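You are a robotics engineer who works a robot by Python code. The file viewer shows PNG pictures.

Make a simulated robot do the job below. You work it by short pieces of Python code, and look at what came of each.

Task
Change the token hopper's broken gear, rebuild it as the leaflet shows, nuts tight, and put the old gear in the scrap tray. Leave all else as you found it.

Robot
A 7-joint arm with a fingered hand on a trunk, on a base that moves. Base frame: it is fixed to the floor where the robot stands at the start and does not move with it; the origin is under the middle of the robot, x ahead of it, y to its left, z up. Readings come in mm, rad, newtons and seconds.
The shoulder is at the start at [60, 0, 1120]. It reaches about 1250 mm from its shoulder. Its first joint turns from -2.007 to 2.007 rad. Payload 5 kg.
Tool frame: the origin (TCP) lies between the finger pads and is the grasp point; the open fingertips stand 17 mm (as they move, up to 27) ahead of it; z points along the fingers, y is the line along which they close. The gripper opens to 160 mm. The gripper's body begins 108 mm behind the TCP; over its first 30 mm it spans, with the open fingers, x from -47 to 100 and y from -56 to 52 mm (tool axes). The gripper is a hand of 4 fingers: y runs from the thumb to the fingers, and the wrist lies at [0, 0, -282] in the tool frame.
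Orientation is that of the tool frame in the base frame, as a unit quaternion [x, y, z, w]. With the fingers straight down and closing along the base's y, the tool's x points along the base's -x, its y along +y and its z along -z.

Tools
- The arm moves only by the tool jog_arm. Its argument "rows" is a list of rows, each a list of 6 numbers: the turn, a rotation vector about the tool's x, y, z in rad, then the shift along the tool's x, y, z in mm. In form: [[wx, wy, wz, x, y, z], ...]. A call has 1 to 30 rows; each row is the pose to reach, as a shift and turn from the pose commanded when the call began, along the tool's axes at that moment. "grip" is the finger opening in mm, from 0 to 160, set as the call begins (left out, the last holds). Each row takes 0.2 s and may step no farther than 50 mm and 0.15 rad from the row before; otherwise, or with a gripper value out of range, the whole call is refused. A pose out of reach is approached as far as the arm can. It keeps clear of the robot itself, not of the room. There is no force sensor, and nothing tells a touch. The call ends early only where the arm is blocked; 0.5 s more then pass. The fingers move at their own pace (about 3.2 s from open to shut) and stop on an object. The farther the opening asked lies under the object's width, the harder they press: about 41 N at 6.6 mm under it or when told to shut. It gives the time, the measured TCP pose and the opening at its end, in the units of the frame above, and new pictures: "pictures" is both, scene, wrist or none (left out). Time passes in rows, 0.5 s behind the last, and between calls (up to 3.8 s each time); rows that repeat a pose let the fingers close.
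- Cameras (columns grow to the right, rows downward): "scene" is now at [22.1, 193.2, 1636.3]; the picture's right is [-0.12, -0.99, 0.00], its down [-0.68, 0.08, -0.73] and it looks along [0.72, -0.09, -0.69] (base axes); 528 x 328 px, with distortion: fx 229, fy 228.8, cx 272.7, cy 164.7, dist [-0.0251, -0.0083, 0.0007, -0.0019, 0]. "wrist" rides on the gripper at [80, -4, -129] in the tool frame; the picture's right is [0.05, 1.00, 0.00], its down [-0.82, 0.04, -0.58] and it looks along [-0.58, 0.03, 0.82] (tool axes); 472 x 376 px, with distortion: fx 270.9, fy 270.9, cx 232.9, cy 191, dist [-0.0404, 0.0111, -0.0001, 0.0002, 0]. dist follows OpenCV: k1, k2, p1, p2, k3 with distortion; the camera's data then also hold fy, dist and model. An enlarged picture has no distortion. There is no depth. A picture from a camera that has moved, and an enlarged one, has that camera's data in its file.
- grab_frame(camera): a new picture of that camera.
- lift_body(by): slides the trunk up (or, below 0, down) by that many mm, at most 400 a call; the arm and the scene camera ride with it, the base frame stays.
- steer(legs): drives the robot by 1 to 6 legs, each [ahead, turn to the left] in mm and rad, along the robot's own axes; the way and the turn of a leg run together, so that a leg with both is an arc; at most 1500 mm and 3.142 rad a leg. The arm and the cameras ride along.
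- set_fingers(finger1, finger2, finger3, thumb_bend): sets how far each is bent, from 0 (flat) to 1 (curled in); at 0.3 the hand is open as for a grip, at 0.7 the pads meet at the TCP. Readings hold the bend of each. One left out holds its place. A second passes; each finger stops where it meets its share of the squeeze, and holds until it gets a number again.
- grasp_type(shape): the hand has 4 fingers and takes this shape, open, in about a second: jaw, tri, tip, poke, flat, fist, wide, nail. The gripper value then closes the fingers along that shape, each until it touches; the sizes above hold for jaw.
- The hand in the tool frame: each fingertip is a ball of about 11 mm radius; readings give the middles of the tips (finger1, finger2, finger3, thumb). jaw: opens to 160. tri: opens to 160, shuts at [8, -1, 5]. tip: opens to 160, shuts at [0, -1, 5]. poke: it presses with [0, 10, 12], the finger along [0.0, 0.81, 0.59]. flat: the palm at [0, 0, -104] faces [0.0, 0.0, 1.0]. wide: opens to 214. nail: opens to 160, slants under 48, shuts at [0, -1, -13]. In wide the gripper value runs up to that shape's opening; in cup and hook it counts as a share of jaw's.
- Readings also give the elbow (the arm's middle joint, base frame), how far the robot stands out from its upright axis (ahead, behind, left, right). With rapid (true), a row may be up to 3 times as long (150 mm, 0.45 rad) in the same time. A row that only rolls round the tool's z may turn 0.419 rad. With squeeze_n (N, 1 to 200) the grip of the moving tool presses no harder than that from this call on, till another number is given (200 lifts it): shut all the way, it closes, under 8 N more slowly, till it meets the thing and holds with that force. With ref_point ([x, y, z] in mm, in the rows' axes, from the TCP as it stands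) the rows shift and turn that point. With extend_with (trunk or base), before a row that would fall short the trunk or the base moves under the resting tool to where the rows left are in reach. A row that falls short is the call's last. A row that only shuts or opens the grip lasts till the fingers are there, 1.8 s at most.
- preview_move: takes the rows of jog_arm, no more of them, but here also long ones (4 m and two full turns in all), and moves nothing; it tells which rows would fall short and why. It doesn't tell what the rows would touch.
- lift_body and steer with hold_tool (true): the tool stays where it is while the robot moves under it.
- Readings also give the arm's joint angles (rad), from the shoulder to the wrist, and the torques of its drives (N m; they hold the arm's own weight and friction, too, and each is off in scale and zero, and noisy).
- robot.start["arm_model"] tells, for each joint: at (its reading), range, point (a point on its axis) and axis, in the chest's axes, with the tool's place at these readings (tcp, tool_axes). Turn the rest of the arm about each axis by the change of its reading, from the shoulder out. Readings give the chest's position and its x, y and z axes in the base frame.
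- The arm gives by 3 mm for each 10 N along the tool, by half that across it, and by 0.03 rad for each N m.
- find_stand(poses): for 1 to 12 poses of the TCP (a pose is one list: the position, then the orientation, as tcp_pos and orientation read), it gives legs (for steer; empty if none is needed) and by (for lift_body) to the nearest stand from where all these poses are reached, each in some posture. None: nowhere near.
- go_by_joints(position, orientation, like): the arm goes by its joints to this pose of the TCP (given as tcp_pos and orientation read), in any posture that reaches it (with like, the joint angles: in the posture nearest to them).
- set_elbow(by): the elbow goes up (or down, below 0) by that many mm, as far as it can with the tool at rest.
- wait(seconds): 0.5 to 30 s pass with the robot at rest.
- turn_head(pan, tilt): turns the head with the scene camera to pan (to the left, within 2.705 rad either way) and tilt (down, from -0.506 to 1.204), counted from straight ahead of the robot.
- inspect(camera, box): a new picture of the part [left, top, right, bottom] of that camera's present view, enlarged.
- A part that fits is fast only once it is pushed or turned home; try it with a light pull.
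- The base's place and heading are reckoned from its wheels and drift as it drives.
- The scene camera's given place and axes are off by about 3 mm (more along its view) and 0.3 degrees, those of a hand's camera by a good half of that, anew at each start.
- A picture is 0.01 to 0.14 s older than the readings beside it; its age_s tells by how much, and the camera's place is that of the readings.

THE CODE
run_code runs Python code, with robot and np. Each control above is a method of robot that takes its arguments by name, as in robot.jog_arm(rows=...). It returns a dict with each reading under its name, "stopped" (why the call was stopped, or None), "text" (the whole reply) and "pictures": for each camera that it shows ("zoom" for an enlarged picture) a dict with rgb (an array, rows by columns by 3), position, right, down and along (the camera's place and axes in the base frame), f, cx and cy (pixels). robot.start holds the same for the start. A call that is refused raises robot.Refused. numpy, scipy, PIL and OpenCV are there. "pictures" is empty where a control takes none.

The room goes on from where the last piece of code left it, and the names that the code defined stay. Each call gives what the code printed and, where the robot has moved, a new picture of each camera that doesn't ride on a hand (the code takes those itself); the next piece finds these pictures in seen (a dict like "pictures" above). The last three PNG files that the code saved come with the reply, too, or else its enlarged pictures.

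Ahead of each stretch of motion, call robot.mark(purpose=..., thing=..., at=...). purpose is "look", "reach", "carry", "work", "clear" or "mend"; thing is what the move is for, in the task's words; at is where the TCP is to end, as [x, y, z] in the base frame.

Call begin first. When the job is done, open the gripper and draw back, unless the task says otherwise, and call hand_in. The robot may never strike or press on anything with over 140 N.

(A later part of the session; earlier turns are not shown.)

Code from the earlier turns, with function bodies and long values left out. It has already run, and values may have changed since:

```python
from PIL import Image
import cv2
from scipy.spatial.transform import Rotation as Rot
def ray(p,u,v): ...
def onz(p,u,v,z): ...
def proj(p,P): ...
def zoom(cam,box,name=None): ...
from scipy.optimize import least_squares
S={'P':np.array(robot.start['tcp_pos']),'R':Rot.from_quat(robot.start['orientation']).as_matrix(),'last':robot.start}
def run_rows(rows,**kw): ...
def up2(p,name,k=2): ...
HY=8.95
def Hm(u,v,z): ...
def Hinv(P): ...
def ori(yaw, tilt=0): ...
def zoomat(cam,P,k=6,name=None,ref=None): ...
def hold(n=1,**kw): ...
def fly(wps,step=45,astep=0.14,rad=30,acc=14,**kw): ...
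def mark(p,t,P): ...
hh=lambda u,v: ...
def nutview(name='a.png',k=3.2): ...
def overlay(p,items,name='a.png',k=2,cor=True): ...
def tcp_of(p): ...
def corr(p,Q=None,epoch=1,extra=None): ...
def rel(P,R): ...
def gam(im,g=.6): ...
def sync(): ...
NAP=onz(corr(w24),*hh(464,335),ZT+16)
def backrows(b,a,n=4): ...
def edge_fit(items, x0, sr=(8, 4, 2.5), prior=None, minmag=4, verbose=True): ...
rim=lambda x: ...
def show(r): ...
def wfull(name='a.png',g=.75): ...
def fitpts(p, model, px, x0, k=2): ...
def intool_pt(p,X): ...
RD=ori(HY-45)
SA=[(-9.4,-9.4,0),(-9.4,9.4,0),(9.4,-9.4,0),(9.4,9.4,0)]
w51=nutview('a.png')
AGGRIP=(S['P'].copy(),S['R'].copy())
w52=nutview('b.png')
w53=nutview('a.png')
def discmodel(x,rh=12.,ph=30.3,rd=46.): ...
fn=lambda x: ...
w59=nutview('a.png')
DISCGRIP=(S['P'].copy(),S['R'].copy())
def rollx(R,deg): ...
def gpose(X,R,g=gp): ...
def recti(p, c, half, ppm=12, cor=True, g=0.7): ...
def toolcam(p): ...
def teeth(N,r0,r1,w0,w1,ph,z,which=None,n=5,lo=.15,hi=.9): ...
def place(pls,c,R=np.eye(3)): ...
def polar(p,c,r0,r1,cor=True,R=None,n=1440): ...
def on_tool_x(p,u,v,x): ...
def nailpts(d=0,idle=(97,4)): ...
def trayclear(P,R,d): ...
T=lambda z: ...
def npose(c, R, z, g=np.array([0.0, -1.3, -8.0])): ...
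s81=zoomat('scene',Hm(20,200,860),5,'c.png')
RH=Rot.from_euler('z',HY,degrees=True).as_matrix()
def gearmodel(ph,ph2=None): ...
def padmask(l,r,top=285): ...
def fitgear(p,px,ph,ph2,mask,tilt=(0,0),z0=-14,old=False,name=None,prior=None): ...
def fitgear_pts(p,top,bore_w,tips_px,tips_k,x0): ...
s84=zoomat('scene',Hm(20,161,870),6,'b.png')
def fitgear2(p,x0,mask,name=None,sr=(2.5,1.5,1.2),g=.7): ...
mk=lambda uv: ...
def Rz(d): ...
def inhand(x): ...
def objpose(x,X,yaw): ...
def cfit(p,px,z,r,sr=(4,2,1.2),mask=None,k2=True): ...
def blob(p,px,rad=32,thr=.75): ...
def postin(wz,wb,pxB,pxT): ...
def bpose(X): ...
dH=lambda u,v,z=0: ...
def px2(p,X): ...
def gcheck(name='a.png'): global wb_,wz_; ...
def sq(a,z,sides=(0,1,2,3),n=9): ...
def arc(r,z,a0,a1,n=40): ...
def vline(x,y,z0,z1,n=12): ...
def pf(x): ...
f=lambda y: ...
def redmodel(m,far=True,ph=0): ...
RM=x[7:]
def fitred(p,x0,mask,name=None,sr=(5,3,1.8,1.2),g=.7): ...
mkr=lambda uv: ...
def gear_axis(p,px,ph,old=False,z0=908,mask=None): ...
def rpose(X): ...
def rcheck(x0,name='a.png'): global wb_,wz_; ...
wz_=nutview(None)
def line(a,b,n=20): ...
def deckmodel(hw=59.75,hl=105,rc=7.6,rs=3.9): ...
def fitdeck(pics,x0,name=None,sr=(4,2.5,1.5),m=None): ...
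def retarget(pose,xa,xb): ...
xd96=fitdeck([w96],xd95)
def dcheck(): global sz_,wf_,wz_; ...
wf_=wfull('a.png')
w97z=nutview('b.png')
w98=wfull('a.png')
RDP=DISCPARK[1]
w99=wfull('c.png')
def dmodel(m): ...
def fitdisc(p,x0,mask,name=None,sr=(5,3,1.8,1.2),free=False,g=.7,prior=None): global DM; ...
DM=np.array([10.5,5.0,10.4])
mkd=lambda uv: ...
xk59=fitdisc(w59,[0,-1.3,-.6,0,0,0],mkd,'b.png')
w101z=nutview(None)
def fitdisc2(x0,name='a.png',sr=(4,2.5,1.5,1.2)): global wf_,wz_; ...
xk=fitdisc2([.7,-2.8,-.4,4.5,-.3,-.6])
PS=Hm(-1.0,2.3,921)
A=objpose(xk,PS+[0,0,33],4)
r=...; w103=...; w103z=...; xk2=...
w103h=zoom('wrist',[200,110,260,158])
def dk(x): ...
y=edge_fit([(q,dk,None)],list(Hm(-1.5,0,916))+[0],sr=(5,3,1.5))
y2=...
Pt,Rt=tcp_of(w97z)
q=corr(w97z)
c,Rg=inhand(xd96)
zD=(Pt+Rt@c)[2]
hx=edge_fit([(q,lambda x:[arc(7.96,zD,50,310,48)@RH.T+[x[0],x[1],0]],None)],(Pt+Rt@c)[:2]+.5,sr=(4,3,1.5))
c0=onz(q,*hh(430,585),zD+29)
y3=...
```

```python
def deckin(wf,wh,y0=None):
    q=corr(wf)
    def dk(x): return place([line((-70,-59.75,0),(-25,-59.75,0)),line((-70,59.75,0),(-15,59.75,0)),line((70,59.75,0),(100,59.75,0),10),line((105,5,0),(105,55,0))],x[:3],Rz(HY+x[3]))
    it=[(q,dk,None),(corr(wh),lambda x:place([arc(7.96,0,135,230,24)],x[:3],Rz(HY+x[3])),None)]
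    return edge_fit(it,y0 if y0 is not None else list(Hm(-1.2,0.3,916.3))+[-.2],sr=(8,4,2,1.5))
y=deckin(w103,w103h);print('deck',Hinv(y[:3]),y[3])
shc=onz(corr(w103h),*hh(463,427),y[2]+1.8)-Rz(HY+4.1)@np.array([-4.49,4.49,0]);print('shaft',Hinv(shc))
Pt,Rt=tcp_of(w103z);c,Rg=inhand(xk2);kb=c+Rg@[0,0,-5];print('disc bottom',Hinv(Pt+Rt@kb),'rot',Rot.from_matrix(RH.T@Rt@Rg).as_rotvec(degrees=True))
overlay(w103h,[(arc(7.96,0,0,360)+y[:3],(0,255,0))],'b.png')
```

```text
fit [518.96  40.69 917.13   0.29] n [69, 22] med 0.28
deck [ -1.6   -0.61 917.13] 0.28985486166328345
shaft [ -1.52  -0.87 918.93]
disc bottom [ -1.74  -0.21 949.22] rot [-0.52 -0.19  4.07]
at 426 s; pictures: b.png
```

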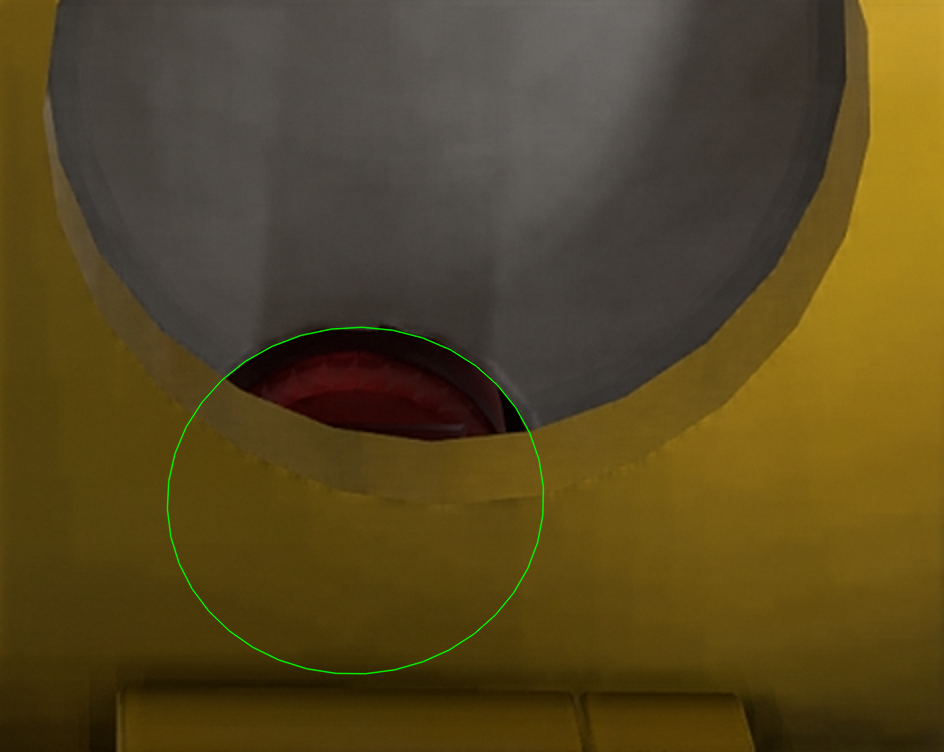

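```python
P=S['P']+dH(.1,-.3);RK=S['R'].copy()
r=run_rows([rel(P-[0,0,z],RK) for z in (2,4,6,8.5,11)])
xk3=fitdisc2(xk2,'b.png');print(np.array(r['fingertips']))
```

```text
t 427.5 stop None H [  1.19   4.31 942.6 ] err [ 1.36 -0.52  0.44] rerr mrad [-9.  2.  4.] w 14.9 q [0.447, 0.398, 0.613, 1.852, -0.182, 0.977, -1.581] tq [-2.24, -41.92, 3.91, -18.91, -0.15, -0.16, 0.3]
fit [ 0.96 -2.89 -0.82  4.89 -0.36 -0.24] n [138, 95] med 0.21
[[ 29.6  94.8   5. ]
 [  0.3  15.7 -11.9]
 [-30.2  95.    5.2]
 [ -0.5 -22.6 -13.8]]
at 428 s; pictures: scene, b.png
```

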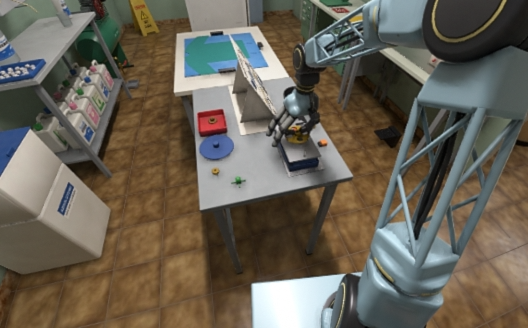

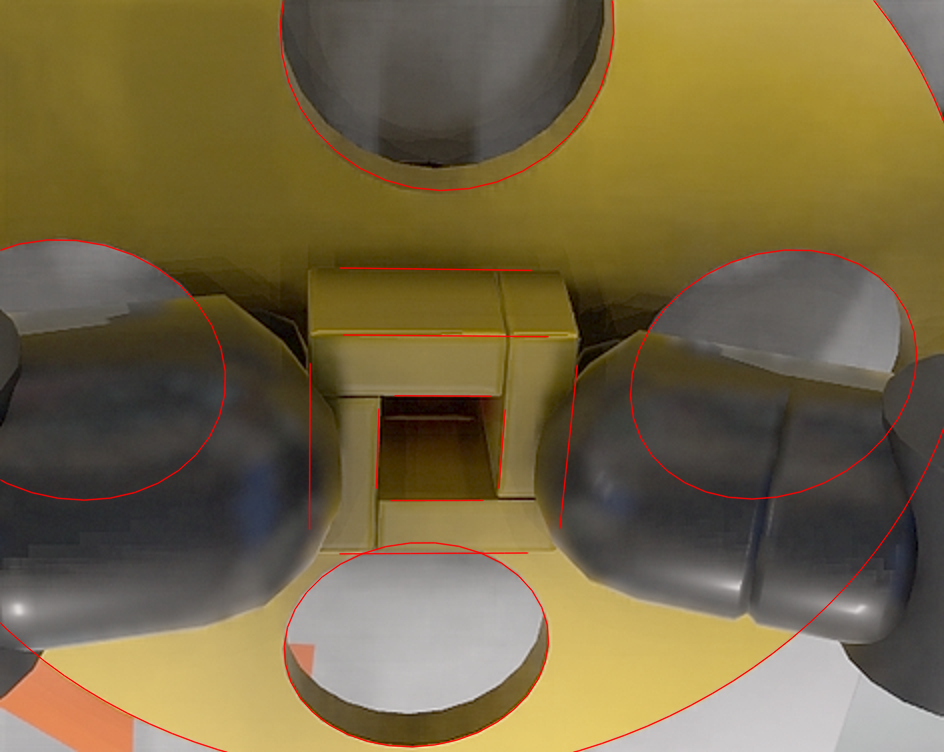

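```python
P=S['P']+dH(0,-.2)
r=run_rows([rel(P-[0,0,z],RK) for z in (3,8,13,17.5,20.5,22)])
xk4=fitdisc2(xk3,'b.png');print(np.array(r['fingertips']));s104=zoomat('scene',Hm(-10,0,925),6,'c.png')
print('as found',xk59);up2(w59,'a.png')
```

```text
t 429.0 stop None H [  0.05   4.81 920.2 ] err [ 0.12 -0.02  0.04] rerr mrad [-9.  2.  4.] w 14.9 q [0.435, 0.421, 0.6, 1.873, -0.197, 0.937, -1.569] tq [-0.52, -42.72, 6.08, -18.18, 0.05, -0.03, 0.17]
fit [ 1.07 -2.85 -0.96  4.33 -0.22 -0.16] n [126, 94] med 0.22
[[ 29.6  94.8   5. ]
 [  0.3  15.7 -11.9]
 [-30.2  95.    5.2]
 [ -0.5 -22.6 -13.8]]
as found [ 0.81 -1.04 -1.47 -0.84 -0.18  0.35]
at 429 s; pictures: scene, b.png, c.png, a.png
```

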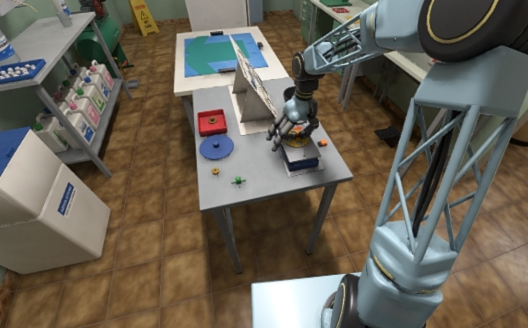

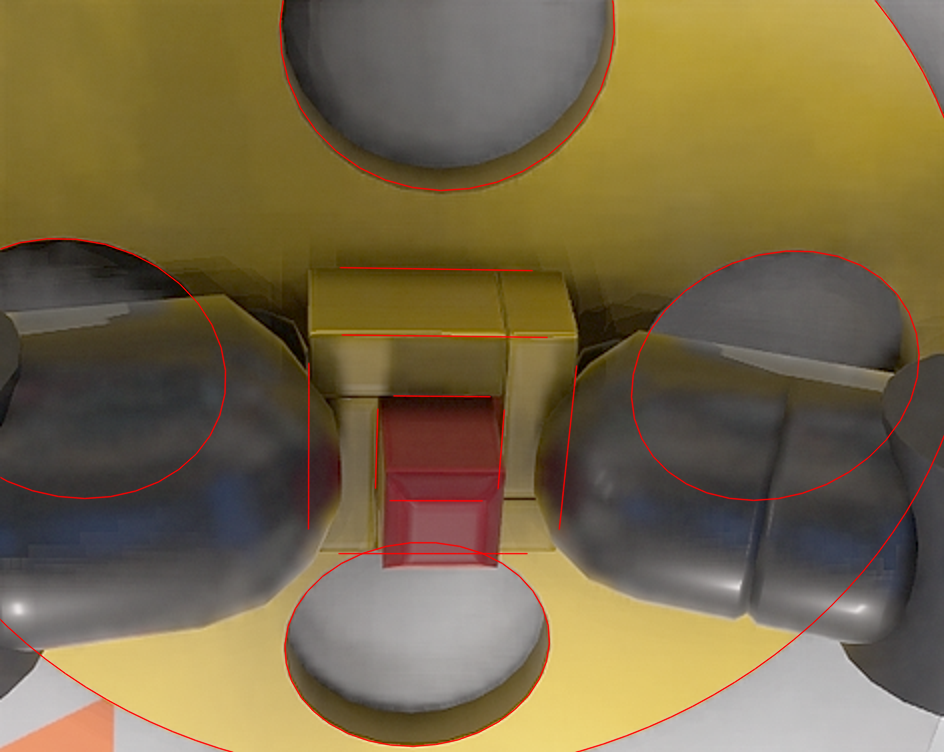

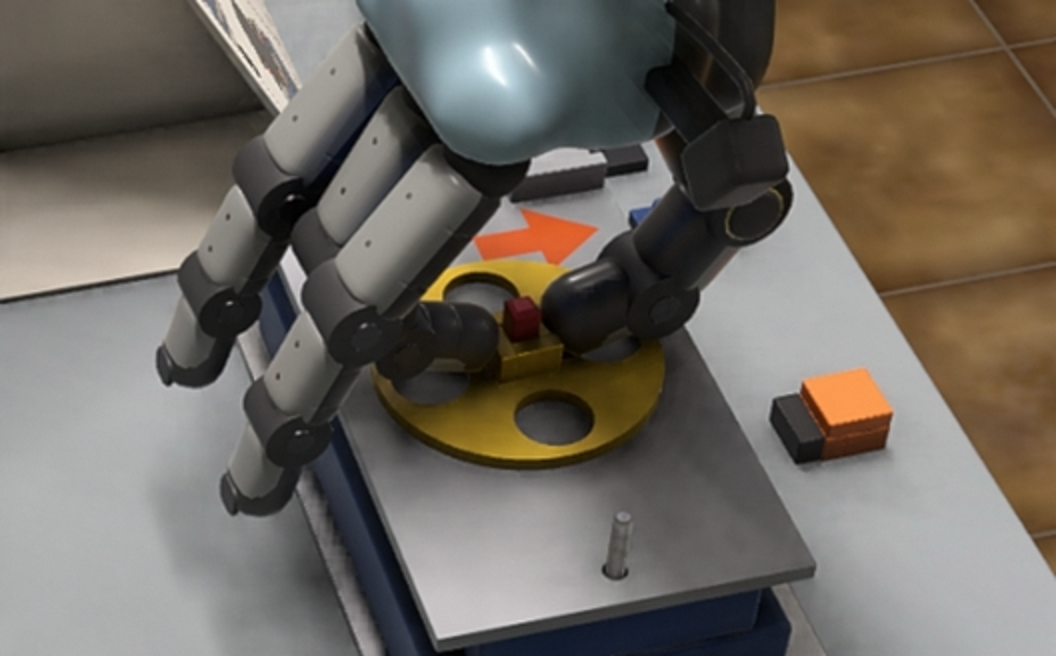

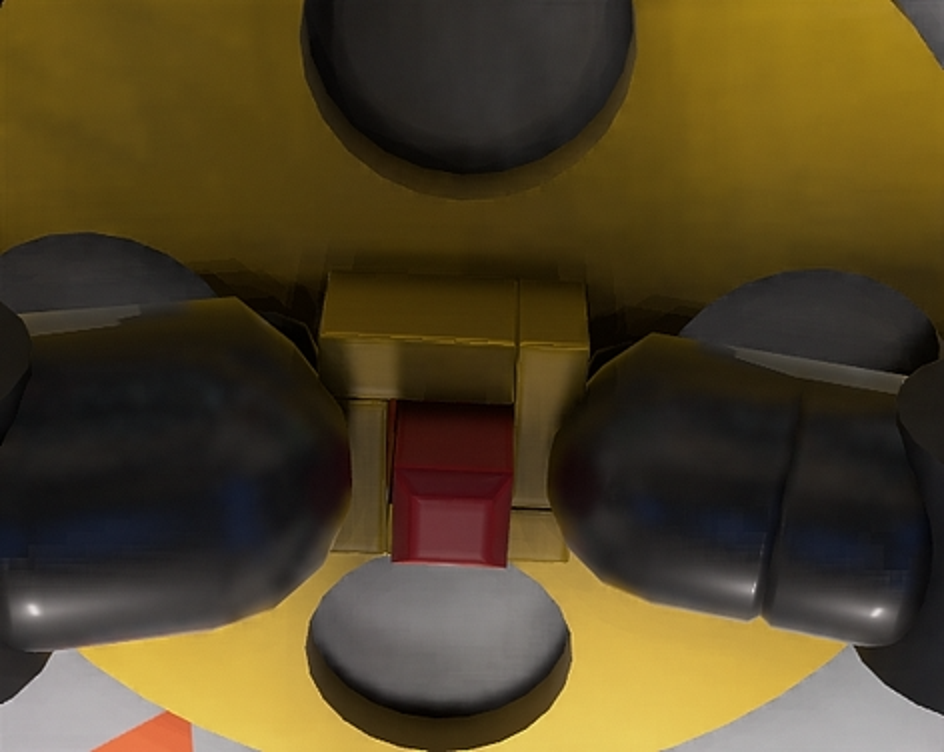

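```python
P=S['P'].copy();mark('clear','yellow disc',P+[0,0,48])
r=run_rows([rel(P+[0,0,z],S['R']) for z in (0,.3,.8,1.5,8,20,36,48)],grip=33)
w105z=zoom('wrist',[150,70,310,197]);up2(w105z,'a.png')
up2(w51,'b.png');up2(w53,'c.png');print(SA)
```

```text
t 432.0 stop None H [  0.31   3.95 969.9 ] err [ 0.52 -0.82  1.74] rerr mrad [-6.  1.  3.] w 33.7 q [0.456, 0.368, 0.62, 1.827, -0.161, 1.026, -1.597] tq [-0.9, -38.9, 5.53, -20.38, -0.11, 0.15, 0.32]
[(-9.4, -9.4, 0), (-9.4, 9.4, 0), (9.4, -9.4, 0), (9.4, 9.4, 0)]
at 432 s; pictures: scene, a.png, b.png, c.png
```

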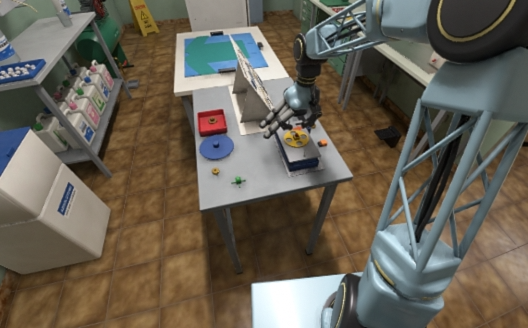

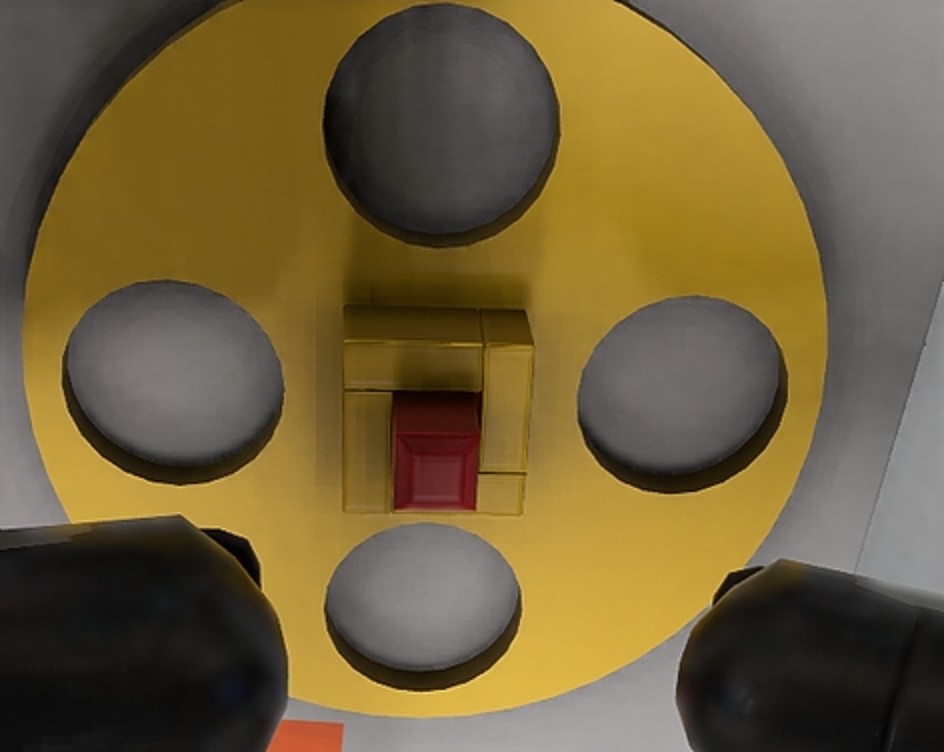

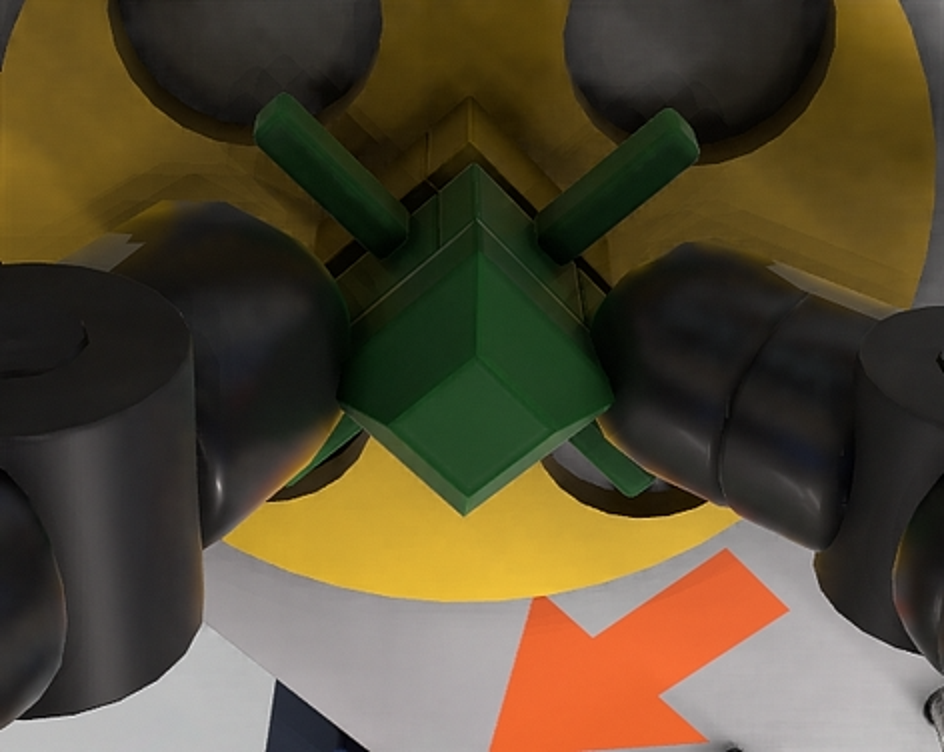

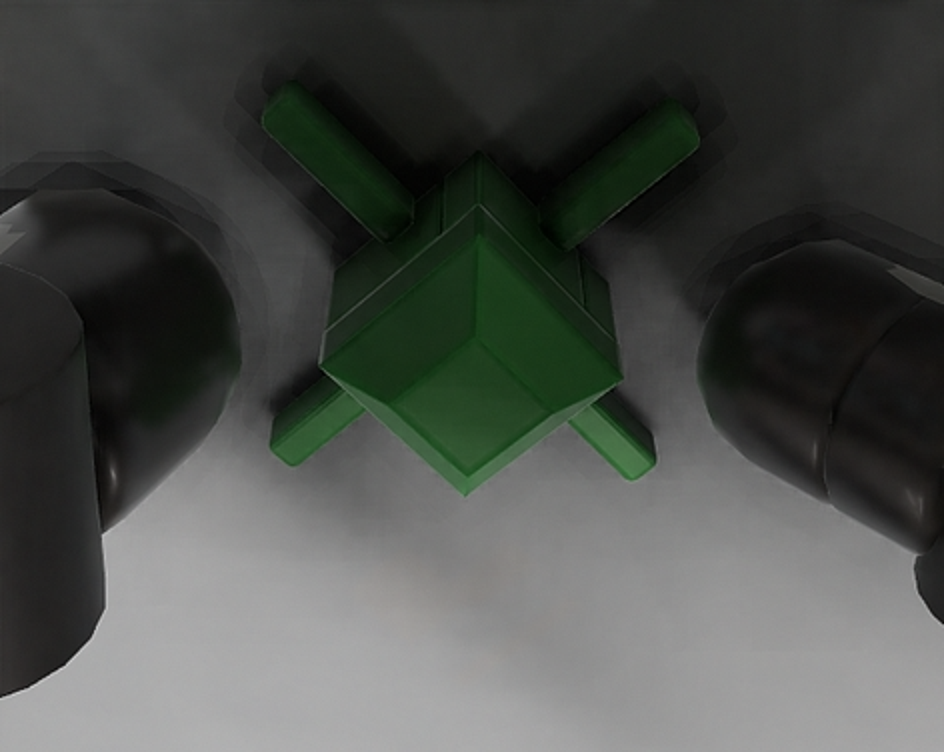

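```python
q=corr(w105z);c0=onz(q,*hh(437,400),921)
y=edge_fit([(q,lambda x:place(dmodel(DM),x[:3],Rz(HY+x[3])),lambda uv:(uv[:,1]*2<510)|((uv[:,0]*2>295)&(uv[:,0]*2<670)))],list(Hm(-1.5,-.3,922))+[4],sr=(8,5,2.5,1.3));print('disc',Hinv(y[:3]),y[3]);DISCSEAT=y.copy()
print('nut',Hinv(onz(corr(s81),*hh(236,506),866)),NAP, Hinv(onz(corr(s84),*hh(66,586),866)))
# stirrer model from two views
qa=corr(w53);qb=corr(w99)
def spts(m):
    a,b,h,H=m
    return dict(t0=(-a,-a,0),t1=(-a,a,0),t2=(a,a,0),t3=(a,-a,0),f0=(-b,-b,h),f1=(-b,b,h),f2=(b,b,h),f3=(b,-b,h),b0=(-a,-a,-H),b1=(-a,a,-H),b2=(a,a,-H),b3=(a,-a,-H))
oa=dict(t1=(479,236),t2=(622,381),t3=(466,496),t0=(320,366),f1=(474,338),f2=(554,413),f3=(467,477),f0=(388,405),b1=(481,150),b2=(607,283),b0=(334,272))
def pf(x):
    M=spts(x[4:]);return np.r_[np.concatenate([proj(qa,x[:3]+Rz(HY+x[3])@M[k])[0]-hh(*v) for k,v in oa.items()]),(x[4]-9.4)*20]
s_=least_squares(pf,list(Hm(-98,245,867.5))+[0,9.4,5.3,8,17.5]);print(Hinv(s_.x[:3]),s_.x[3:],np.abs(s_.fun).max());SM=s_.x[4:];STP=s_.x[:4]
up2(w52,'a.png');print(robot.start['arm_model'])
```

```text
fit [519.45  41.07 921.14   4.12] n [286] med 0.29
disc [ -1.06  -0.31 921.14] 4.116059929429844
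nut [-33.77 321.52 866.  ] [428.18 352.56 867.  ] [-33.48 321.9  866.  ]
[-98.06 246.8  867.62] [-0.14  9.4   4.99  6.01 17.99] 1.1066457820611788
{'at': [0.60929, 0.39305, 0.39462, 1.72718, -0.16895, 1.05488, -1.72892], 'range': [[-1.95477, 1.95477], [-0.31416, 2.70526], [-2.56563, 2.56563], [0.03491, 2.56563], [-2.86234, 2.86234], [-2.00713, 2.00713], [-3.00197, 3.00197]], 'point': [[59.9, 0.0, -99.9], [59.9, 0.0, 0.1], [106.9, -32.8, 138.4], [256.4, -116.8, 446.0], [402.7, -147.5, 410.3], [671.9, -190.2, 255.8], [671.9, -190.2, 185.8]], 'axis': [[0.0001, 0.0, -1.0], [0.5722, 0.8201, 0.0], [0.314, -0.2191, 0.9238], [0.237, 0.9603, 0.1472], [0.8592, -0.1365, -0.4931], [0.1574, 0.9875, 0.0009], [0.0005, 0.0009, -1.0]], 'slides': [False, False, False, False, False, False, False], 'tcp': [672.0, -190.0, -25.9], 'tool_axes': [[-1.0, 0.0, -0.0005], [0.0, 1.0, 0.0009], [0.0005, 0.0009, -1.0]]}
at 432 s; pictures: a.png
```

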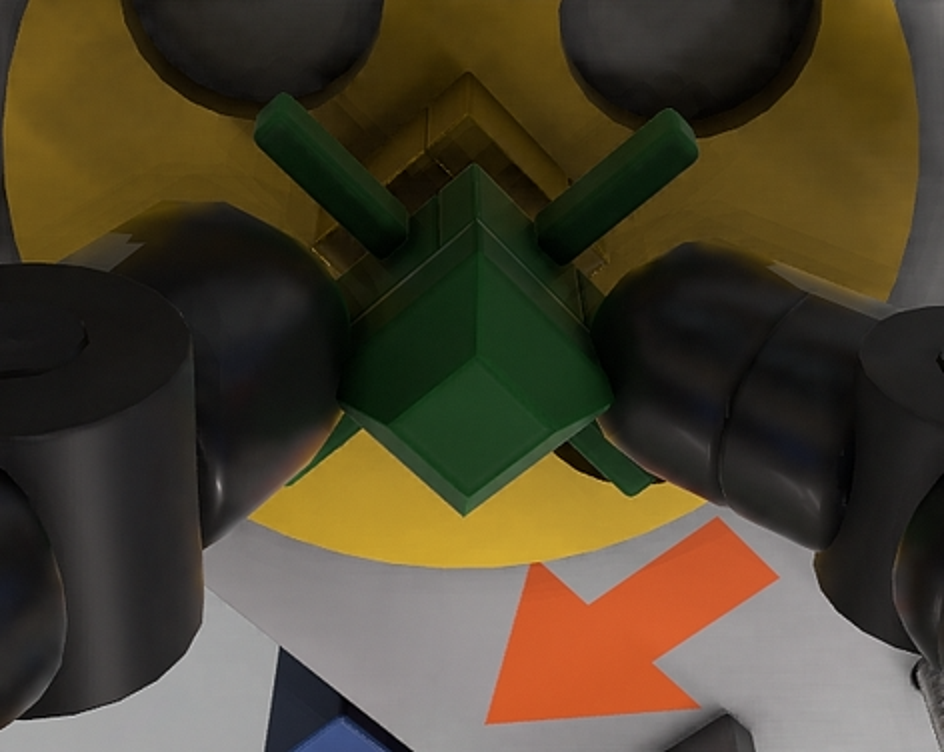

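```python
RS=rollx(RD,-2.5);gs=np.array([0,-1.2,5.])
def spose(z): 
    P=Hm(-98.6,246.9,0)-RS@gs;P[2]=z;return P,RS
mark('reach','green stirrer',spose(870.3)[0])
r=robot.grasp_type(shape='tip');S['last']=r
wps=[(Hm(-70,190,962),rollx(ori(HY-35),-3)),spose(935),spose(900)]
r=fly(wps,28,.09,35,8,grip=41,squeeze_n=30)
print(np.array(r['fingertips']))
w106z=nutview('a.png')
```

```text
t 436.2 stop None H [-96.5  247.19 898.  ] err [ 1.46 -0.17 -2.  ] rerr mrad [-4.  0.  4.] w 42.2 q [-0.045, 0.288, 0.543, 2.096, -0.195, 0.766, -0.251] tq [-1.66, -36.85, 3.01, -16.24, -0.26, -0.32, 0.31]
[[ 30.4 125.  -14.8]
 [  0.8  30.7   5.6]
 [-29.6 125.5 -15.2]
 [ -0.3 -34.4   4. ]]
at 436 s; pictures: scene, a.png
```

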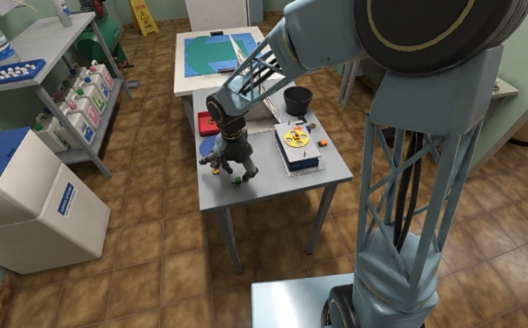

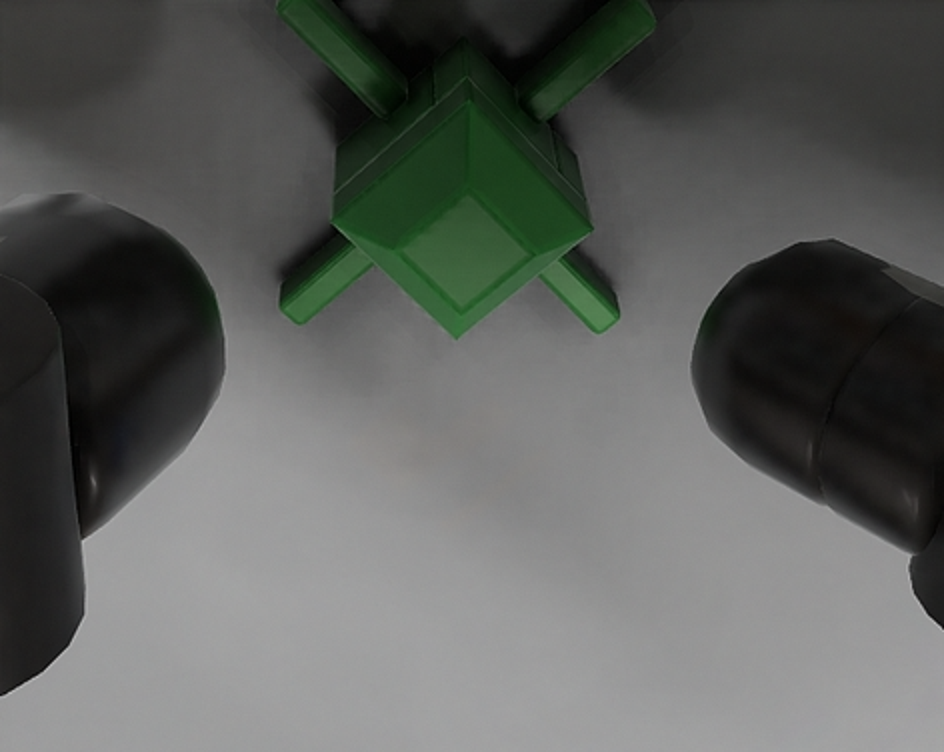

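```python
ob=dict(t1=(469,103),t2=(594,229),t3=(457,339),t0=(331,221),f1=(466,189),f2=(533,255),f3=(461,314),f0=(393,248),b1=(467,37),b2=(578,153),b0=(337,146))
def ptfit(p,obs,x0):
    q=toolcam(p);M=spts(SM)
    def f(x):
        c,Rg=inhand(x);return np.concatenate([proj(q,c+Rg@np.array(M[k],float))[0]-hh(*v) for k,v in obs.items()])
    s_=least_squares(f,x0);print('pts',s_.x,np.abs(s_.fun).max());return s_.x
xs=ptfit(w106z,ob,[0,-1,31,2.5,0,45]);xs53=ptfit(w53,oa,[0,-1,1,0,0,45])
o51=dict(t1=(477,252),t3=(466,516),f1=(475,357),f2=(555,426),f3=(466,498),f0=(388,420),b1=(475,164),t2=(613,403),t0=(337,402))
xs51=ptfit(w51,{k:v for k,v in o51.items() if k not in('t0','t2')},[0,-1,1,0,0,45])
```

```text
pts [-0.31 -0.18 31.78  1.45  0.76 45.23] 1.2648907226750055
pts [-0.35  0.72  2.46 -0.22 -0.07 45.25] 0.9254340701723436
pts [-0.59  0.65  0.03  0.34 -0.85 45.75] 1.909735870269202
at 436 s; pictures: none, as the robot has not moved
```

```python
P=S['P']+RS@np.array([-.2,1.3,0]);P[2]=S['P'][2]
r=run_rows([rel(P-[0,0,z],RS) for z in (6,15,23,27,29)])
w107z=nutview('a.png')
```

```text
t 437.5 stop None H [-96.83 247.65 871.1 ] err [ 0.14 -0.71  0.1 ] rerr mrad [-0. -3.  4.] w 42.3 q [-0.044, 0.335, 0.553, 2.115, -0.248, 0.712, -0.204] tq [-1.27, -36.66, 2.47, -16.48, -0.33, -0.25, 0.36]
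at 438 s; pictures: scene, a.png
```

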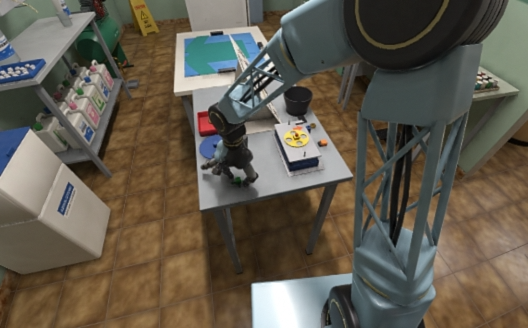

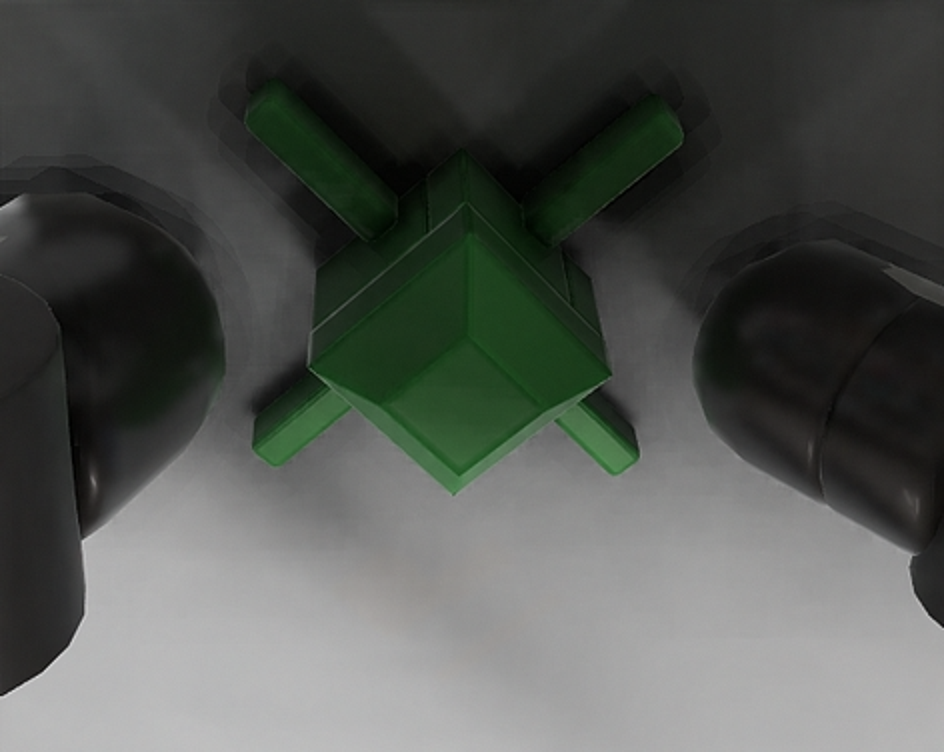

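```python
r=hold(1,grip=0,squeeze_n=25);print(np.array(r['fingertips']))
w108z=nutview('a.png')
if 15<r['gripper_width']<27:
    P=S['P'].copy();mark('carry','green stirrer',AGGRIP[0])
    r=run_rows([rel(P+[0,0,z],RS) for z in (3,9,17,25)])
    w109z=nutview('b.png');print(np.array(r['fingertips']))
```

```text
t 438.8 stop None H [-96.73 247.63 871.2 ] err [ 0.24 -0.71  0.2 ] rerr mrad [-0. -3.  4.] w 23.5 q [-0.044, 0.335, 0.553, 2.115, -0.248, 0.712, -0.204] tq [-2.1, -36.51, 3.41, -15.8, -0.29, -0.27, 0.37]
[[ 30.2 118.5 -10.2]
 [  0.5  19.5   5.2]
 [-29.7 119.   -9.8]
 [  0.3 -23.6   3.3]]
t 440.1 stop None H [-97.16 247.5  896.  ] err [-0.16 -0.91  0.  ] rerr mrad [-0. -3.  4.] w 23.6 q [-0.026, 0.298, 0.569, 2.096, -0.213, 0.761, -0.232] tq [-1.47, -34.78, 2.81, -17.95, -0.26, -0.27, 0.24]
[[ 30.2  96.8   3.4]
 [  0.5  19.5   5.2]
 [-30.1  97.1   4. ]
 [ -0.4 -23.2   3.1]]
at 440 s; pictures: scene, a.png, b.png
```

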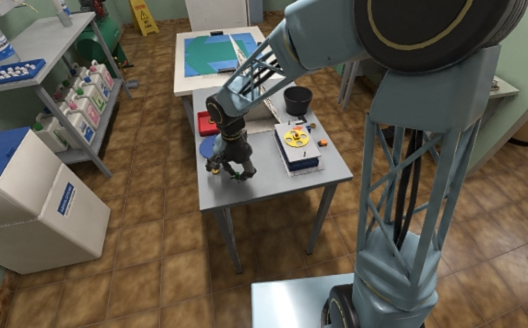

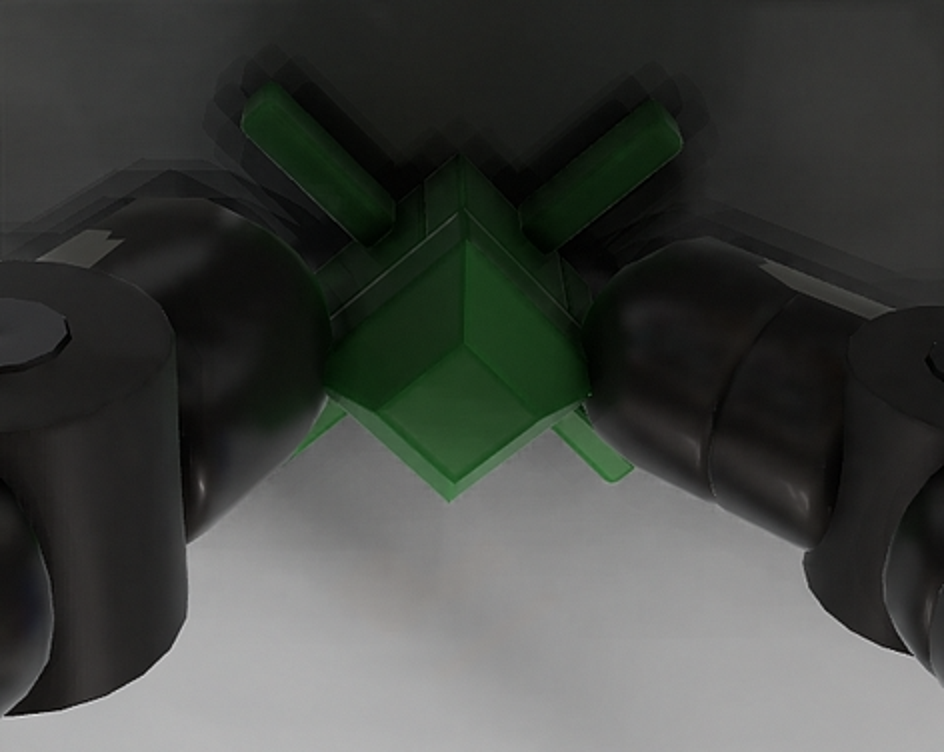

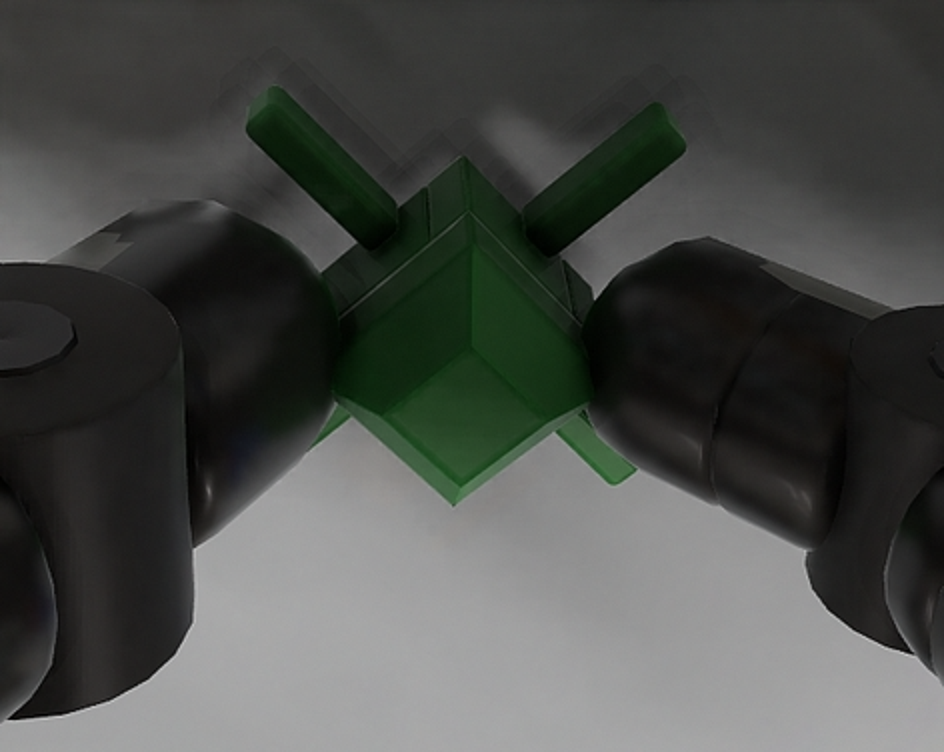

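```python
o107=dict(t1=(468,234),t2=(612,375),t3=(455,495),t0=(308,367),f1=(467,336),f2=(546,409),f3=(457,476),f0=(380,404),b1=(464,148),b2=(592,279),b0=(315,272))
xs107=ptfit(w107z,o107,[0,-1,2,2.5,0,45])
# edge model: body edges plus arm outlines lifted from the free-standing view
q=toolcam(w107z);c,Rg=inhand(xs107)
def lift(px,z):
    o,d=ray(q,*hh(*px));o=Rg.T@(o-c);d=Rg.T@d;return o+d*(z-o[2])/d[2]
armlines=[((390,195),(288,89),-14),((261,85),(247,109),-13),((252,133),(360,233),-11),((532,199),(643,99),-14),((668,102),(682,125),-13),((675,147),(562,238),-11)]
ARM=[]
for a_,b_,z in armlines:
    A_,B_=lift(a_,z),lift(b_,z);n_=np.cross(B_-A_,[0,0,1]);n_/=np.linalg.norm(n_)
    y=edge_fit([(q,lambda x:place([line(A_+x[0]*n_,B_+x[1]*n_,14)],c,Rg),None)],[0,0],sr=(2.5,1.2),minmag=1.5,verbose=False);ARM.append(line(A_+y[0]*n_,B_+y[1]*n_,14))
def smodel():
    a,b,h,H=SM;return sq(a,0)+sq(b,h)+[line((-a,a,.6),(-b,b,h-.6),8),vline(-a,a,-H+1,-1,8),line((-a,a,-H),(-a,5,-H),5),line((-a,a,-H),(-5,a,-H),5)]+ARM
def fitst(p,x0,name=None,sr=(3.5,2,1.2)):
    q=toolcam(p)
    def mod(x):
        c,Rg=inhand(x);return place(smodel(),c,Rg)
    x=edge_fit([(q,mod,padmask(345,578,235))],x0,sr=sr,prior=[9]*6,minmag=1.5)
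    if name:
        im=np.array(Image.fromarray(gam(p['rgb'],.6)).resize((944,752),Image.BICUBIC))
        for pl in mod(x): cv2.polylines(im,[np.round(((proj(q,pl)+.5)*2-.5)*8).astype(np.int32)],False,(255,0,0),1,cv2.LINE_AA,3)
        Image.fromarray(im).save(name)
    return x
x107=fitst(w107z,xs107,'a.png')
xs=fitst(w109z,xs107+[0,0,-1.3,1.5,0,1.2],'b.png');x51=fitst(w51,xs51,'c.png')
```

```text
pts [ 0.19 -0.23  1.83  1.99 -0.26 45.07] 1.0148339113510758
fit [ 0.15 -0.23  1.89  2.07 -0.08 45.02] n [168] med 0.21
fit [ 0.03 -0.21  0.22  3.82 -0.81 45.46] n [125] med 0.35
fit [ 0.67  0.52 -2.18  1.07 -0.13 45.16] n [148] med 0.2
at 440 s; pictures: a.png, b.png, c.png
```

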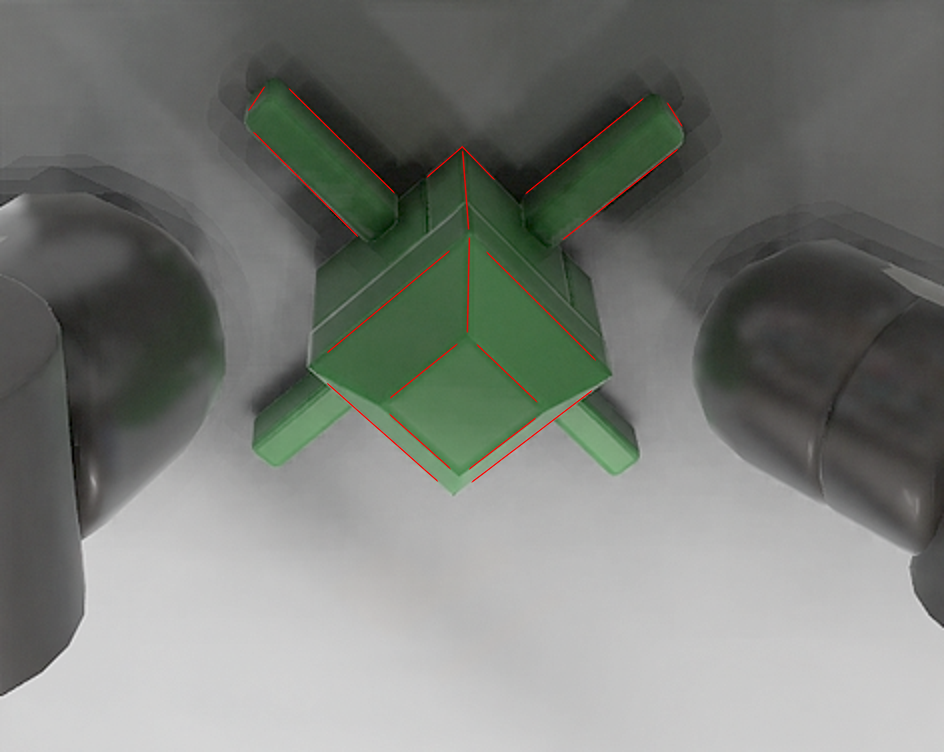

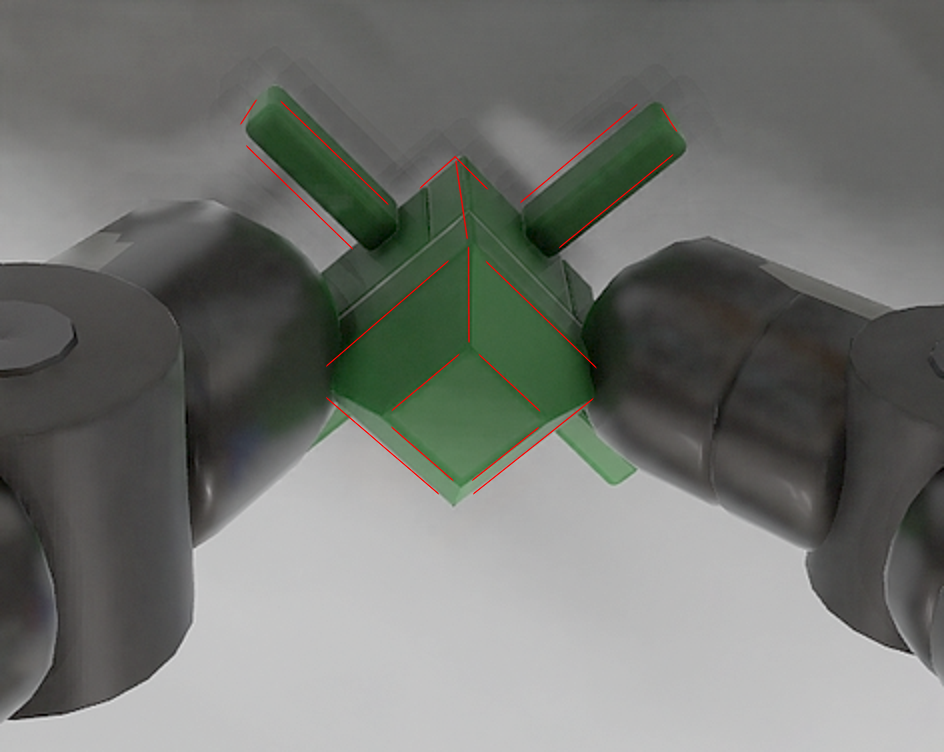

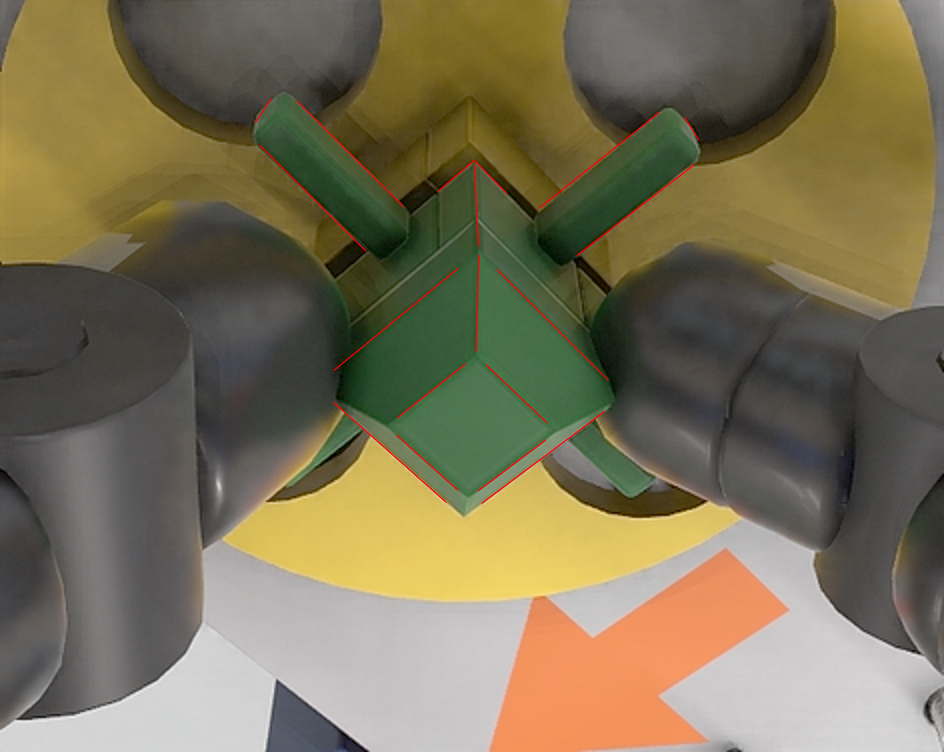

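```python
o109=dict(t1=(471,244),t3=(455,506),f1=(471,347),f2=(549,423),f3=(459,487),f0=(382,414),b1=(464,156))
xp=ptfit(w109z,o109,xs)
xs=fitst(w109z,[xp[0]+.3,xp[1],xp[2]-.6,xp[3],xp[4],xp[5]],'b.png')
xs=fitst(w109z,xs,'b.png',sr=(2.5,1.5,1.2))
```

```text
pts [-0.24 -0.04  0.73  2.22 -0.23 44.48] 0.979822256094991
fit [ 0.22 -0.1   0.05  2.71 -0.25 44.42] n [157] med 0.22
fit [ 0.27 -0.1  -0.04  2.78 -0.29 44.36] n [158] med 0.2
at 440 s; pictures: b.png
```

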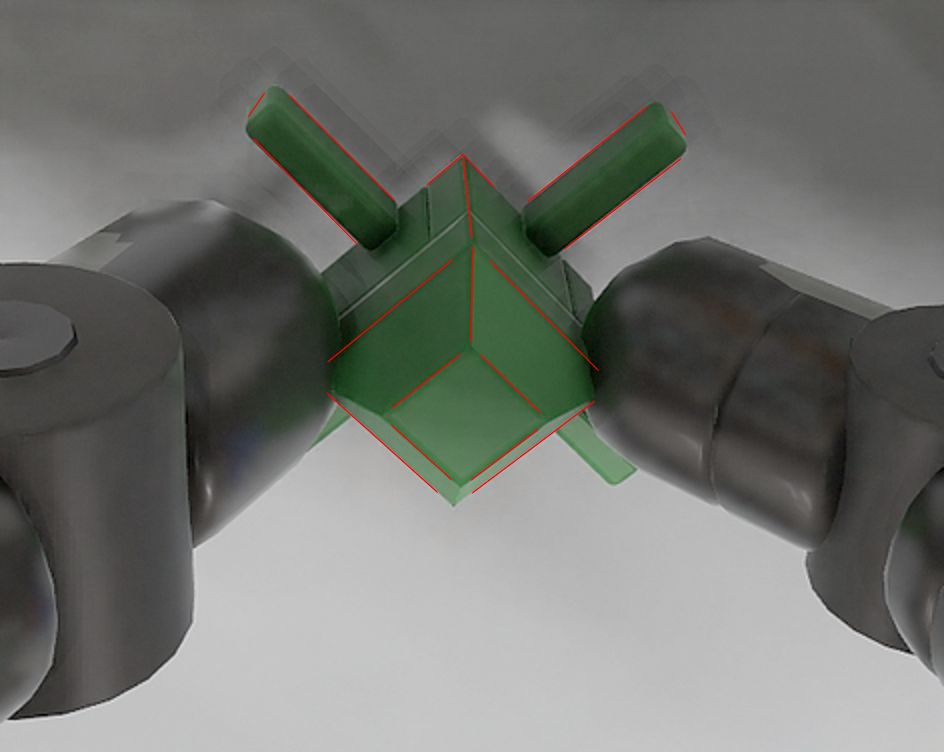

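```python
PS=Hm(-.9,1.7,951)
A=objpose(xs,PS+[0,0,17],4.1);print(Hinv(A[0]));mark('carry','green stirrer',objpose(xs,PS,4.1)[0])
wps=[(S['P']+dH(10,-25,70),RS),(A[0]+dH(-12,35,12),A[1]),(A[0]+[0,0,7],A[1]),A]
r=fly(wps,36,.1,22,9)
w110z=nutview(None);xs2=fitst(w110z,xs,'a.png',sr=(2.5,1.5,1.2));w110=zoom('wrist',[112,60,352,251]);up2(w110,'b.png');s110=zoomat('scene',Hm(-10,0,935),6,'c.png')
```

```text
[ -0.63   1.6  967.96]
t 443.0 stop None H [ -0.31   1.42 967.4 ] err [ 0.34 -0.13 -0.56] rerr mrad [-3. -3.  3.] w 23.5 q [0.323, 0.319, 0.457, 1.859, -0.124, 0.97, -0.857] tq [-1.42, -39.73, 3.76, -20.2, -0.15, -0.2, 0.32]
fit [ 0.41 -0.13 -0.36  3.1  -0.07 44.07] n [159] med 0.22
at 443 s; pictures: scene, a.png, b.png, c.png
```

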